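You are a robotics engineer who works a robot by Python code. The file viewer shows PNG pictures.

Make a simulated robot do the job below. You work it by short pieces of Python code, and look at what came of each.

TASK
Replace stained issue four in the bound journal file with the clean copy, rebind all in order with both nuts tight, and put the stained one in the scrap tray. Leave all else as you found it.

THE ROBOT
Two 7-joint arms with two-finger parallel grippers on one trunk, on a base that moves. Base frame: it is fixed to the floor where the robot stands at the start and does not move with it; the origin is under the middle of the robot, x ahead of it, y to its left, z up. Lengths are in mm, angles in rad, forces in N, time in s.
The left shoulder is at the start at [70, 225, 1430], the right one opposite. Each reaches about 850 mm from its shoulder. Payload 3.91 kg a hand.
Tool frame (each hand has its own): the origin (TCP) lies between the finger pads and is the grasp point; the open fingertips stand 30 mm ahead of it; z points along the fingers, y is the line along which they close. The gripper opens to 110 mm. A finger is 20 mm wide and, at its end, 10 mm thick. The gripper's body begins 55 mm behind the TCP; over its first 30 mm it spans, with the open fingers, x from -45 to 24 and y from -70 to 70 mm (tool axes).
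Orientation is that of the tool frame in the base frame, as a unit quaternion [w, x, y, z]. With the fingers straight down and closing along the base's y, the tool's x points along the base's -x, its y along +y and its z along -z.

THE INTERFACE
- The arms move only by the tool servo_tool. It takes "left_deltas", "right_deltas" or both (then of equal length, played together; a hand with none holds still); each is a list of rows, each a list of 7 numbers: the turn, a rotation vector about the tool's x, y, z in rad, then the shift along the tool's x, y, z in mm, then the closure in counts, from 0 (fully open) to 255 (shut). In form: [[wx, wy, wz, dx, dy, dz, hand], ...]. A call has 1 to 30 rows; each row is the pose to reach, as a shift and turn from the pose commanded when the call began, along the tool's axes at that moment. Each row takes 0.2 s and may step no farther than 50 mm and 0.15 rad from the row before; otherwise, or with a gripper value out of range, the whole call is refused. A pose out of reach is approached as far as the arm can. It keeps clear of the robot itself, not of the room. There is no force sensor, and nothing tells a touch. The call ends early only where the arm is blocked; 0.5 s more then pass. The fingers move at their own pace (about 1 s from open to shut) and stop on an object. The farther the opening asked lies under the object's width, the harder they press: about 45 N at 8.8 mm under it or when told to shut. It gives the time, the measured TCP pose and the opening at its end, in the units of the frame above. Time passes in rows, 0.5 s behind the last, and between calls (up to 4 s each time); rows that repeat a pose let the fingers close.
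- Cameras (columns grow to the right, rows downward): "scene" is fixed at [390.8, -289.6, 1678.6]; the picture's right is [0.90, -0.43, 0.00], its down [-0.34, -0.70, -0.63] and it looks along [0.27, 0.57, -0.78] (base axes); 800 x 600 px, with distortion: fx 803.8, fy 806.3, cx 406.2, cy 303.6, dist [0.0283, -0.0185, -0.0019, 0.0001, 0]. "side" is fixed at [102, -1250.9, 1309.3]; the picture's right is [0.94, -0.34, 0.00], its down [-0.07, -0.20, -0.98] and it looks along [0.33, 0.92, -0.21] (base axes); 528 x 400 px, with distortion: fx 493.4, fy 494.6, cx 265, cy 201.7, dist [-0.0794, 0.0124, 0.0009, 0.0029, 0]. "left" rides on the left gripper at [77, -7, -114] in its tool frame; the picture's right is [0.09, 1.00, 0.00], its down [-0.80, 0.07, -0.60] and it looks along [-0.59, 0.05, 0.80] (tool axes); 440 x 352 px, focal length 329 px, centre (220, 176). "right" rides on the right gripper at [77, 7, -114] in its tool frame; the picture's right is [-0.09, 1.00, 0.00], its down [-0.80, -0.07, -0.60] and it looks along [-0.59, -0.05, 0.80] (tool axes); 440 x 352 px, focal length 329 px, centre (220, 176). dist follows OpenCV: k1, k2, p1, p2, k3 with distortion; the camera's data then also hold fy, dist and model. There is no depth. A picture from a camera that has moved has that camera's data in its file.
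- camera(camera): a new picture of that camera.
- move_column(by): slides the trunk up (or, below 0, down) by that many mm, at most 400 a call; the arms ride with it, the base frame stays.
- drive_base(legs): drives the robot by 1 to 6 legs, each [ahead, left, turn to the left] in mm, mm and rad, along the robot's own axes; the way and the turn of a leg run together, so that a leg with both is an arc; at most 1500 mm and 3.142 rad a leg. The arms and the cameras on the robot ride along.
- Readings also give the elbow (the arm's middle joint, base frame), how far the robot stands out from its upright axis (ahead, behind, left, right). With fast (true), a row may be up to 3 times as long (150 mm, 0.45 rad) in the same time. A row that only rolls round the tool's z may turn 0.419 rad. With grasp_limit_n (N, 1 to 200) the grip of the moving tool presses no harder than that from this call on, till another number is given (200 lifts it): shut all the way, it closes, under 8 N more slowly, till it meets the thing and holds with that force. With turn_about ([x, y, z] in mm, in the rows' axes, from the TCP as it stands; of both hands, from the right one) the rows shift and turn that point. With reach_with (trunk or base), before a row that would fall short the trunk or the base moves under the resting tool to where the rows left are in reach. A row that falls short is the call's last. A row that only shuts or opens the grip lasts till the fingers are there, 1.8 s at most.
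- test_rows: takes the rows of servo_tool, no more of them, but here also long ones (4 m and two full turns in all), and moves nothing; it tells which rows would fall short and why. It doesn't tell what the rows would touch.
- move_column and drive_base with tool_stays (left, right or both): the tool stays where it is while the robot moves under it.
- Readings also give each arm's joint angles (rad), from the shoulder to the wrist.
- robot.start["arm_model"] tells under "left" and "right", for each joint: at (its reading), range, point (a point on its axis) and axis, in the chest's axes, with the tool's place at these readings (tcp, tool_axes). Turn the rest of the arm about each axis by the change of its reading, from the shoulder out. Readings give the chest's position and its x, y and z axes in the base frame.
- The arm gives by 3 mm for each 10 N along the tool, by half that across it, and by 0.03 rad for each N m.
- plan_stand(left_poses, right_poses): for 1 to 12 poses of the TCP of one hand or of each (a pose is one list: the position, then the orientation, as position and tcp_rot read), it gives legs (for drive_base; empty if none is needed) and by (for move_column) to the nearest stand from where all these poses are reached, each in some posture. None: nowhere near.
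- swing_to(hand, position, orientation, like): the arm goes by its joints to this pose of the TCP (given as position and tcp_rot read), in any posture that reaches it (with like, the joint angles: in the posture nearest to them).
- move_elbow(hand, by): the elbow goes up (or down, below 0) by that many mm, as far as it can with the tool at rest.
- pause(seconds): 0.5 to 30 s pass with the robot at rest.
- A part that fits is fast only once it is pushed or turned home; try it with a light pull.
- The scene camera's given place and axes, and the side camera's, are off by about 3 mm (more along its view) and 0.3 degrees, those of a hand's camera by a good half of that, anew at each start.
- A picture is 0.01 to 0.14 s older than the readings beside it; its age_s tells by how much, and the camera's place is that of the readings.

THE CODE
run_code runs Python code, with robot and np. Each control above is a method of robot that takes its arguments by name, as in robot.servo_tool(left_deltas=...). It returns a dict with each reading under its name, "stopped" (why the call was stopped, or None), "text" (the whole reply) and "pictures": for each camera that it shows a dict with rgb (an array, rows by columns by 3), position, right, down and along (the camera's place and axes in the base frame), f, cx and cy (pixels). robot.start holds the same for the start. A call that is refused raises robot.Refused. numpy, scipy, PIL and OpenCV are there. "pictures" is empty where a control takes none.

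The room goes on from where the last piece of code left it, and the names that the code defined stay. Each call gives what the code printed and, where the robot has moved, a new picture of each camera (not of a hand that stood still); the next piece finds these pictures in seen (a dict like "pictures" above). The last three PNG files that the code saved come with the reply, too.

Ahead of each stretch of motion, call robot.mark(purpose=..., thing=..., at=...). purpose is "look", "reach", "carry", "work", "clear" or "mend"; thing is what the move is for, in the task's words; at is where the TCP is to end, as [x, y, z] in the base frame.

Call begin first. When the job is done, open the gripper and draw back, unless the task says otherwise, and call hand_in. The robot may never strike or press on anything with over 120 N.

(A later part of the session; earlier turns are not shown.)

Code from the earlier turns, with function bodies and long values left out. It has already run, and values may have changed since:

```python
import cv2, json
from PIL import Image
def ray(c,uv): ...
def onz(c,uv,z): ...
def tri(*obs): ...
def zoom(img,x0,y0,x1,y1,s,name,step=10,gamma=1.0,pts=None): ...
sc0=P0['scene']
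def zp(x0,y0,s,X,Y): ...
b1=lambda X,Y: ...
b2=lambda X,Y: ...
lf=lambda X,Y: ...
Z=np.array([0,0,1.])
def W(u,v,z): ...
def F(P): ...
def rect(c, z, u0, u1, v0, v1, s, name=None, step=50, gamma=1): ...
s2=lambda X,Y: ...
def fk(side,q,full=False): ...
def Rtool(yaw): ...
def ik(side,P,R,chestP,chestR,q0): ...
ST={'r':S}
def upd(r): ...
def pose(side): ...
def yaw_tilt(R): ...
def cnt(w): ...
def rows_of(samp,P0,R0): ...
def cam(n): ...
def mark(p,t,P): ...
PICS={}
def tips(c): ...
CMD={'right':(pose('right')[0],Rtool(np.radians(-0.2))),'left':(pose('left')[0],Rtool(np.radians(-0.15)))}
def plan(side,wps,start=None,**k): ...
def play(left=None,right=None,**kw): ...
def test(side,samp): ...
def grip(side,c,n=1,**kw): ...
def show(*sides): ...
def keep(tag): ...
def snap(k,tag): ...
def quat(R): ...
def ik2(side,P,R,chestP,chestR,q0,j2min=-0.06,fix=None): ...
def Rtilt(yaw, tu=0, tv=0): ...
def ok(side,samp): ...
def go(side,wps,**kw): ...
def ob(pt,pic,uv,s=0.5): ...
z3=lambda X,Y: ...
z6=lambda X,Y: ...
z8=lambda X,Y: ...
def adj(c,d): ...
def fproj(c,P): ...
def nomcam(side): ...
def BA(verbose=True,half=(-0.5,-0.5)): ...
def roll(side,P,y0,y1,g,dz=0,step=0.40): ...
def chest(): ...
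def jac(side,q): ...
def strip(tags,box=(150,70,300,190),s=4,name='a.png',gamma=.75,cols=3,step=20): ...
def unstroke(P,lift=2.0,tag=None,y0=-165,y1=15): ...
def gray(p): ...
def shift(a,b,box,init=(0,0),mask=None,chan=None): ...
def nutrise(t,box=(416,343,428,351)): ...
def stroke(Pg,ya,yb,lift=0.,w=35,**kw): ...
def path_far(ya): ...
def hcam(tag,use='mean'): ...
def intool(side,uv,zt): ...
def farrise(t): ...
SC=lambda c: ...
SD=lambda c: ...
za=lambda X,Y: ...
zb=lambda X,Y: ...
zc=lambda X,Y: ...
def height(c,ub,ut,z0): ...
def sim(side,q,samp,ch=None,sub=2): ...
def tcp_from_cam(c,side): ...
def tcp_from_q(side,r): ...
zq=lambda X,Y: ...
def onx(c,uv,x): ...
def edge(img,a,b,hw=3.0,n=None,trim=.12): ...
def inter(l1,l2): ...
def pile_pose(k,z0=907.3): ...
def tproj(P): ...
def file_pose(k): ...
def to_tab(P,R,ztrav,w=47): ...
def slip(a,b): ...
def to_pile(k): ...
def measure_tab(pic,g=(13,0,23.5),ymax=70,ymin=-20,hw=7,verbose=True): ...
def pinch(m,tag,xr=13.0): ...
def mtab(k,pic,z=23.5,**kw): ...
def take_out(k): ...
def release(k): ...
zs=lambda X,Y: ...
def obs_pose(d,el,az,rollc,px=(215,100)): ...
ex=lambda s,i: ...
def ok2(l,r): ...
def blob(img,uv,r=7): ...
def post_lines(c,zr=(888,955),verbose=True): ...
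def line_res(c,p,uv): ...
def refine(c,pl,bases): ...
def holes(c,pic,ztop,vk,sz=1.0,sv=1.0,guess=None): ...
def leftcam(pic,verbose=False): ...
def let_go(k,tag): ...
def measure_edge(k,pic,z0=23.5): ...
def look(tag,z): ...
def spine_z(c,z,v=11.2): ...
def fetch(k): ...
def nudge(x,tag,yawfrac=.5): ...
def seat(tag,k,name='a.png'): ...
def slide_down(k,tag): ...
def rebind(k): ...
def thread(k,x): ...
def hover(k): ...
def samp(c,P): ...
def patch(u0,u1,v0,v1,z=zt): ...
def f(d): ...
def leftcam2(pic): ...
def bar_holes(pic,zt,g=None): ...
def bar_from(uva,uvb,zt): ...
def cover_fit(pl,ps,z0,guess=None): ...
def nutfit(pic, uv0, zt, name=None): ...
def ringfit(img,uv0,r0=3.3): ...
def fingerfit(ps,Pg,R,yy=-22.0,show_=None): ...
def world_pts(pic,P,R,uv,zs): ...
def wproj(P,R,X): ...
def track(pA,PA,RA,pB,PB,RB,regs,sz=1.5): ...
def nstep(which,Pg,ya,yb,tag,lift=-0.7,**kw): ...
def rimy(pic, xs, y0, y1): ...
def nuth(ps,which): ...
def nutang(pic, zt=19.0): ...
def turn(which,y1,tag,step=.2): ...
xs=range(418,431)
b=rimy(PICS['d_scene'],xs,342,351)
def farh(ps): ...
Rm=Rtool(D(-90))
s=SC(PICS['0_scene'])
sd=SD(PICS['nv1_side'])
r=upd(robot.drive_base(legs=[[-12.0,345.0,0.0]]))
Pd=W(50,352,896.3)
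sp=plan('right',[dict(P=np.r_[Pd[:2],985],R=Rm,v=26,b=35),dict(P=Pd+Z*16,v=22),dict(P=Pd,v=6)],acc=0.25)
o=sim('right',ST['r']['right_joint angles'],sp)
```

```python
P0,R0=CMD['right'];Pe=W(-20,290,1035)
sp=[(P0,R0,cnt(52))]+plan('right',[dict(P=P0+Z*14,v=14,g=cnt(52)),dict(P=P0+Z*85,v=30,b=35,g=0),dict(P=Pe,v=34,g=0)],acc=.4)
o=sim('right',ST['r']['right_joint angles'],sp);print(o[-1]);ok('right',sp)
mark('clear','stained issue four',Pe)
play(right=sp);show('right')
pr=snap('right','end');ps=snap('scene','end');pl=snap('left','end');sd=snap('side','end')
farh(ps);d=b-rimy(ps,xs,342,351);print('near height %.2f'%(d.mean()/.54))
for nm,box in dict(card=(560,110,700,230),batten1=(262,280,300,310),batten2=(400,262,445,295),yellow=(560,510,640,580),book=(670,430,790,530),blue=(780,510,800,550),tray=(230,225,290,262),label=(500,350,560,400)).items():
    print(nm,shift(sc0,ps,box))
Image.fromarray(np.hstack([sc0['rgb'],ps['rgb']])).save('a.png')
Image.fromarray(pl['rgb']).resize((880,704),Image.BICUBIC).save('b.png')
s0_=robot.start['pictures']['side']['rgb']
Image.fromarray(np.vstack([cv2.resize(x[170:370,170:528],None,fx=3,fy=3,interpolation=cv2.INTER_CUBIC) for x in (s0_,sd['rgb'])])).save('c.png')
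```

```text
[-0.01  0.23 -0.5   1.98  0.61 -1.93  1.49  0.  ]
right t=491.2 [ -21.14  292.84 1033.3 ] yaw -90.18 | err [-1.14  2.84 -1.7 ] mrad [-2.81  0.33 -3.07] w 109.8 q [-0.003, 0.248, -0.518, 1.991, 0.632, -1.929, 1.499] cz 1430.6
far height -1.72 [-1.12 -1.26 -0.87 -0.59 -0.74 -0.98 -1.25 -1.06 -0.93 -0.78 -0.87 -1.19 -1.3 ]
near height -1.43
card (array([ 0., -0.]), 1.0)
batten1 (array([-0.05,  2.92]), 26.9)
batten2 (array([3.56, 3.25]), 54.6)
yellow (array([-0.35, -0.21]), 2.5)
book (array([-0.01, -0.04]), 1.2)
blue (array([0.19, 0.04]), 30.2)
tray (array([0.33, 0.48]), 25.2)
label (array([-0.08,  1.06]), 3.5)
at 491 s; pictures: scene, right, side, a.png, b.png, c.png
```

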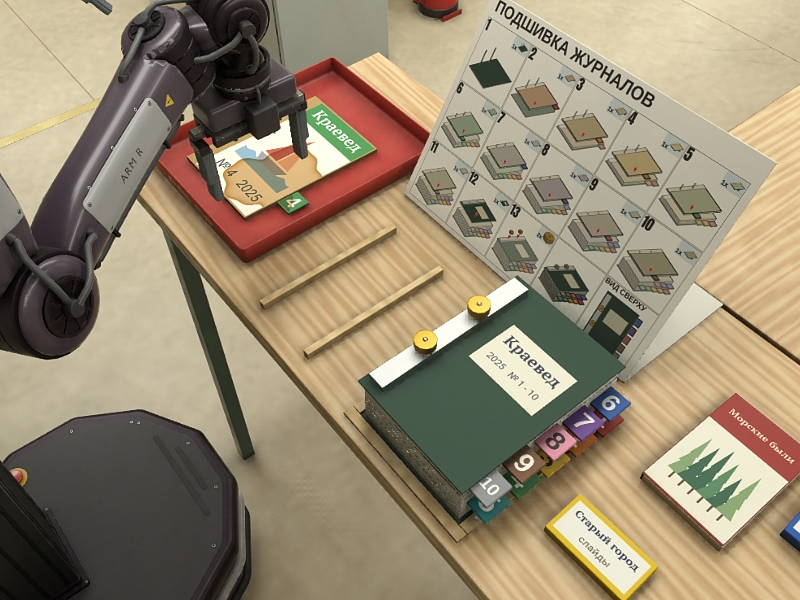

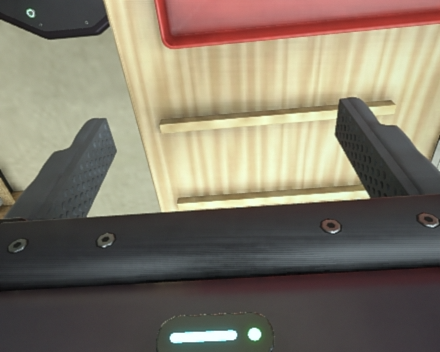

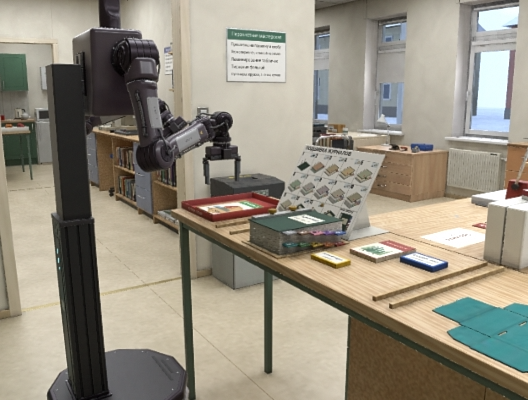

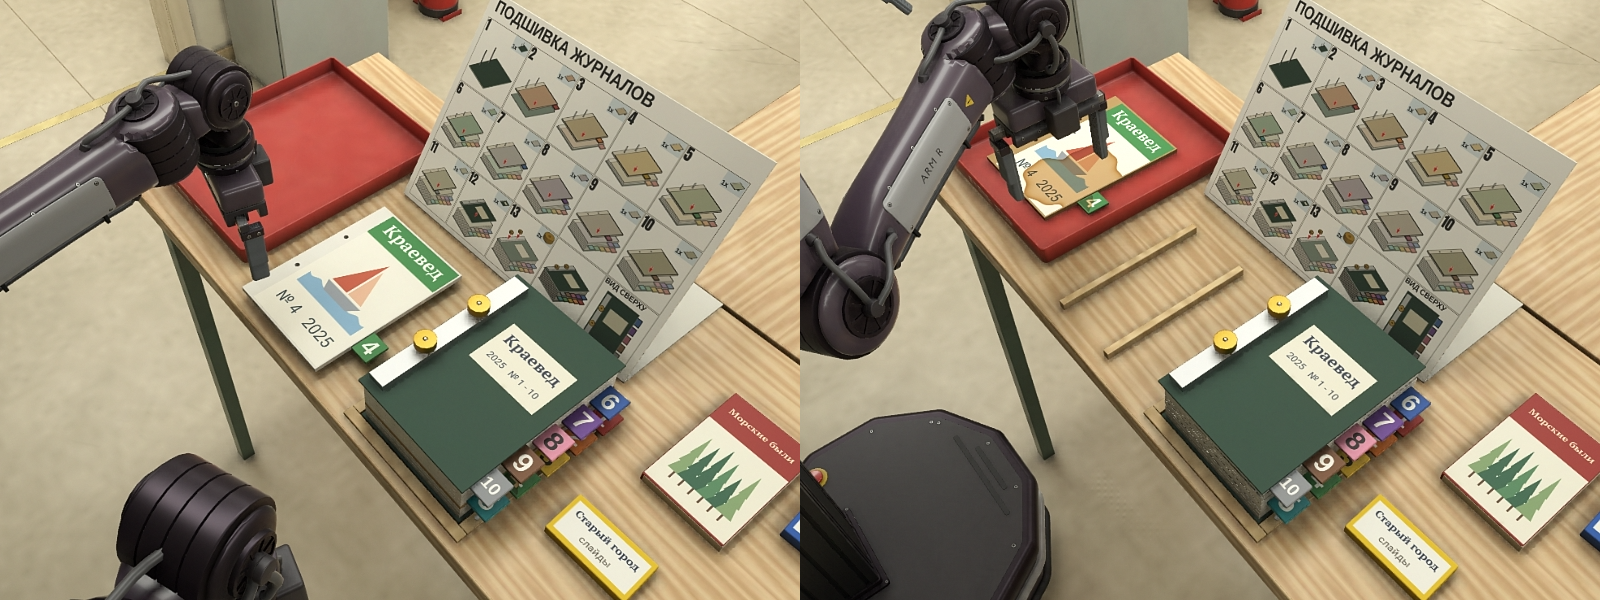

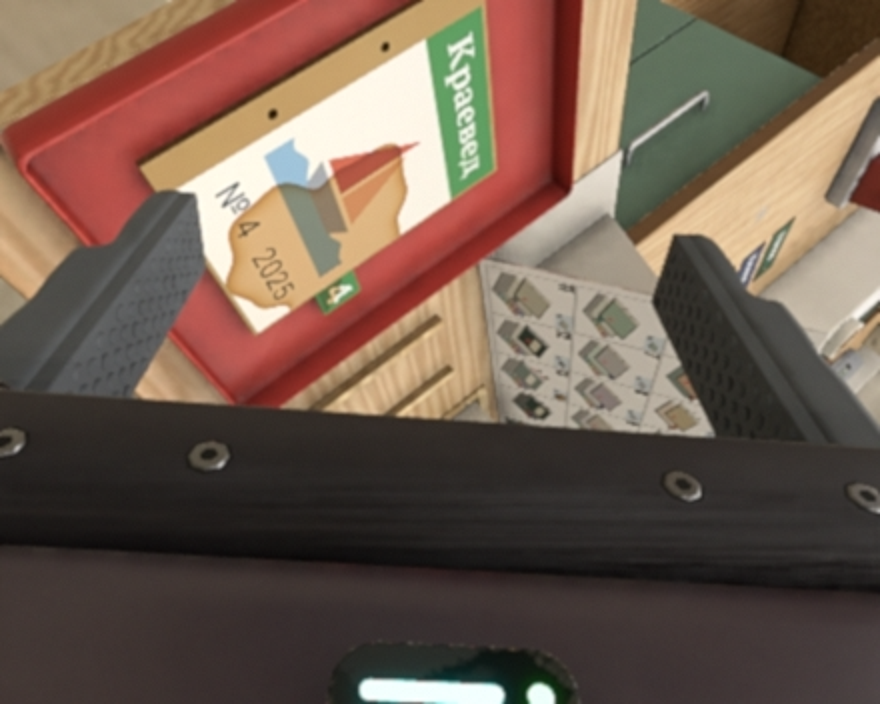

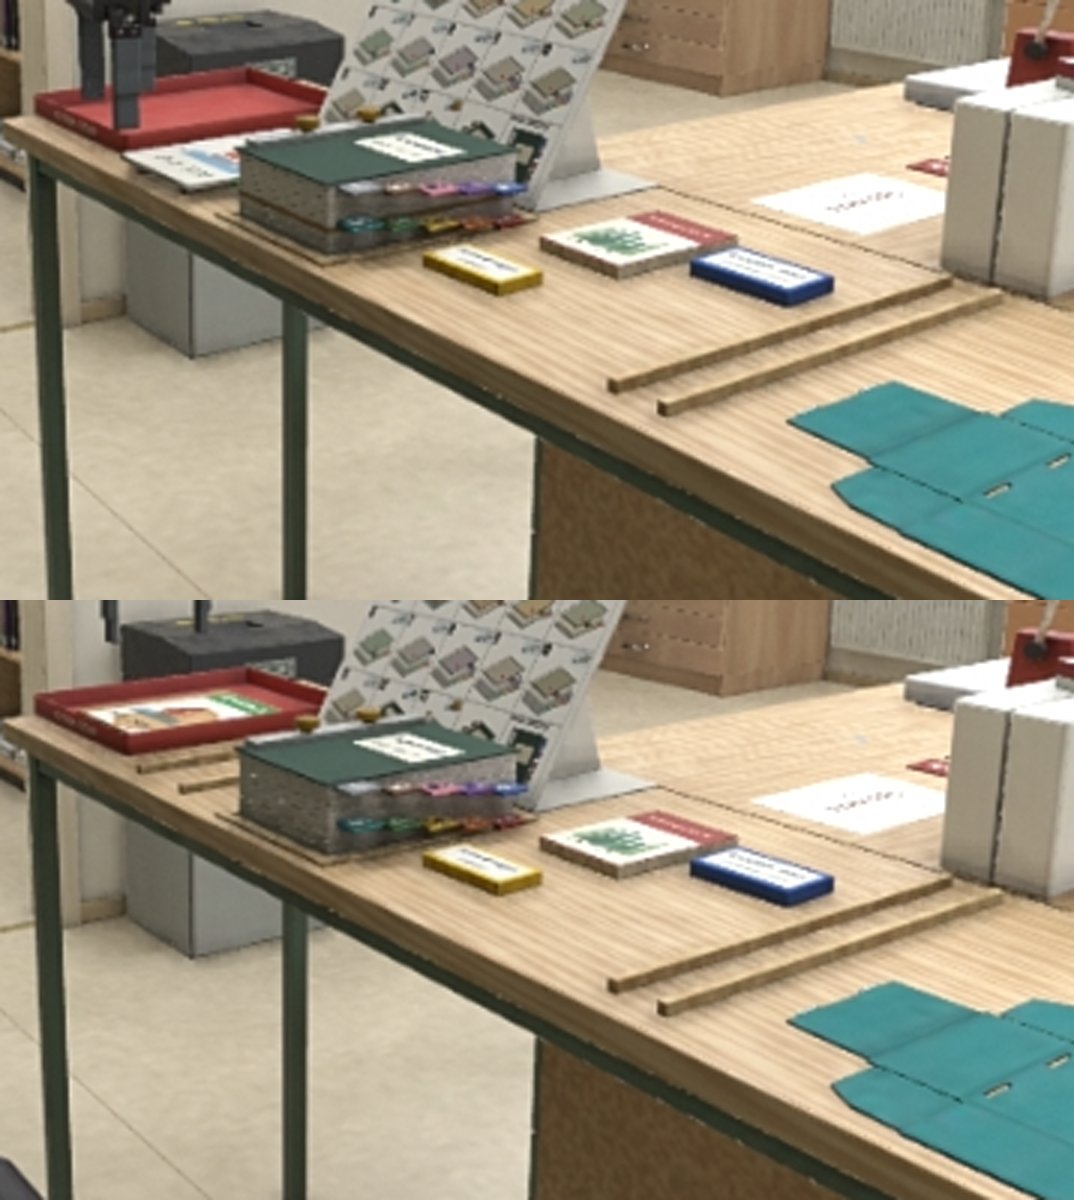

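Request:
hand_in()

```text
Handed in.
```

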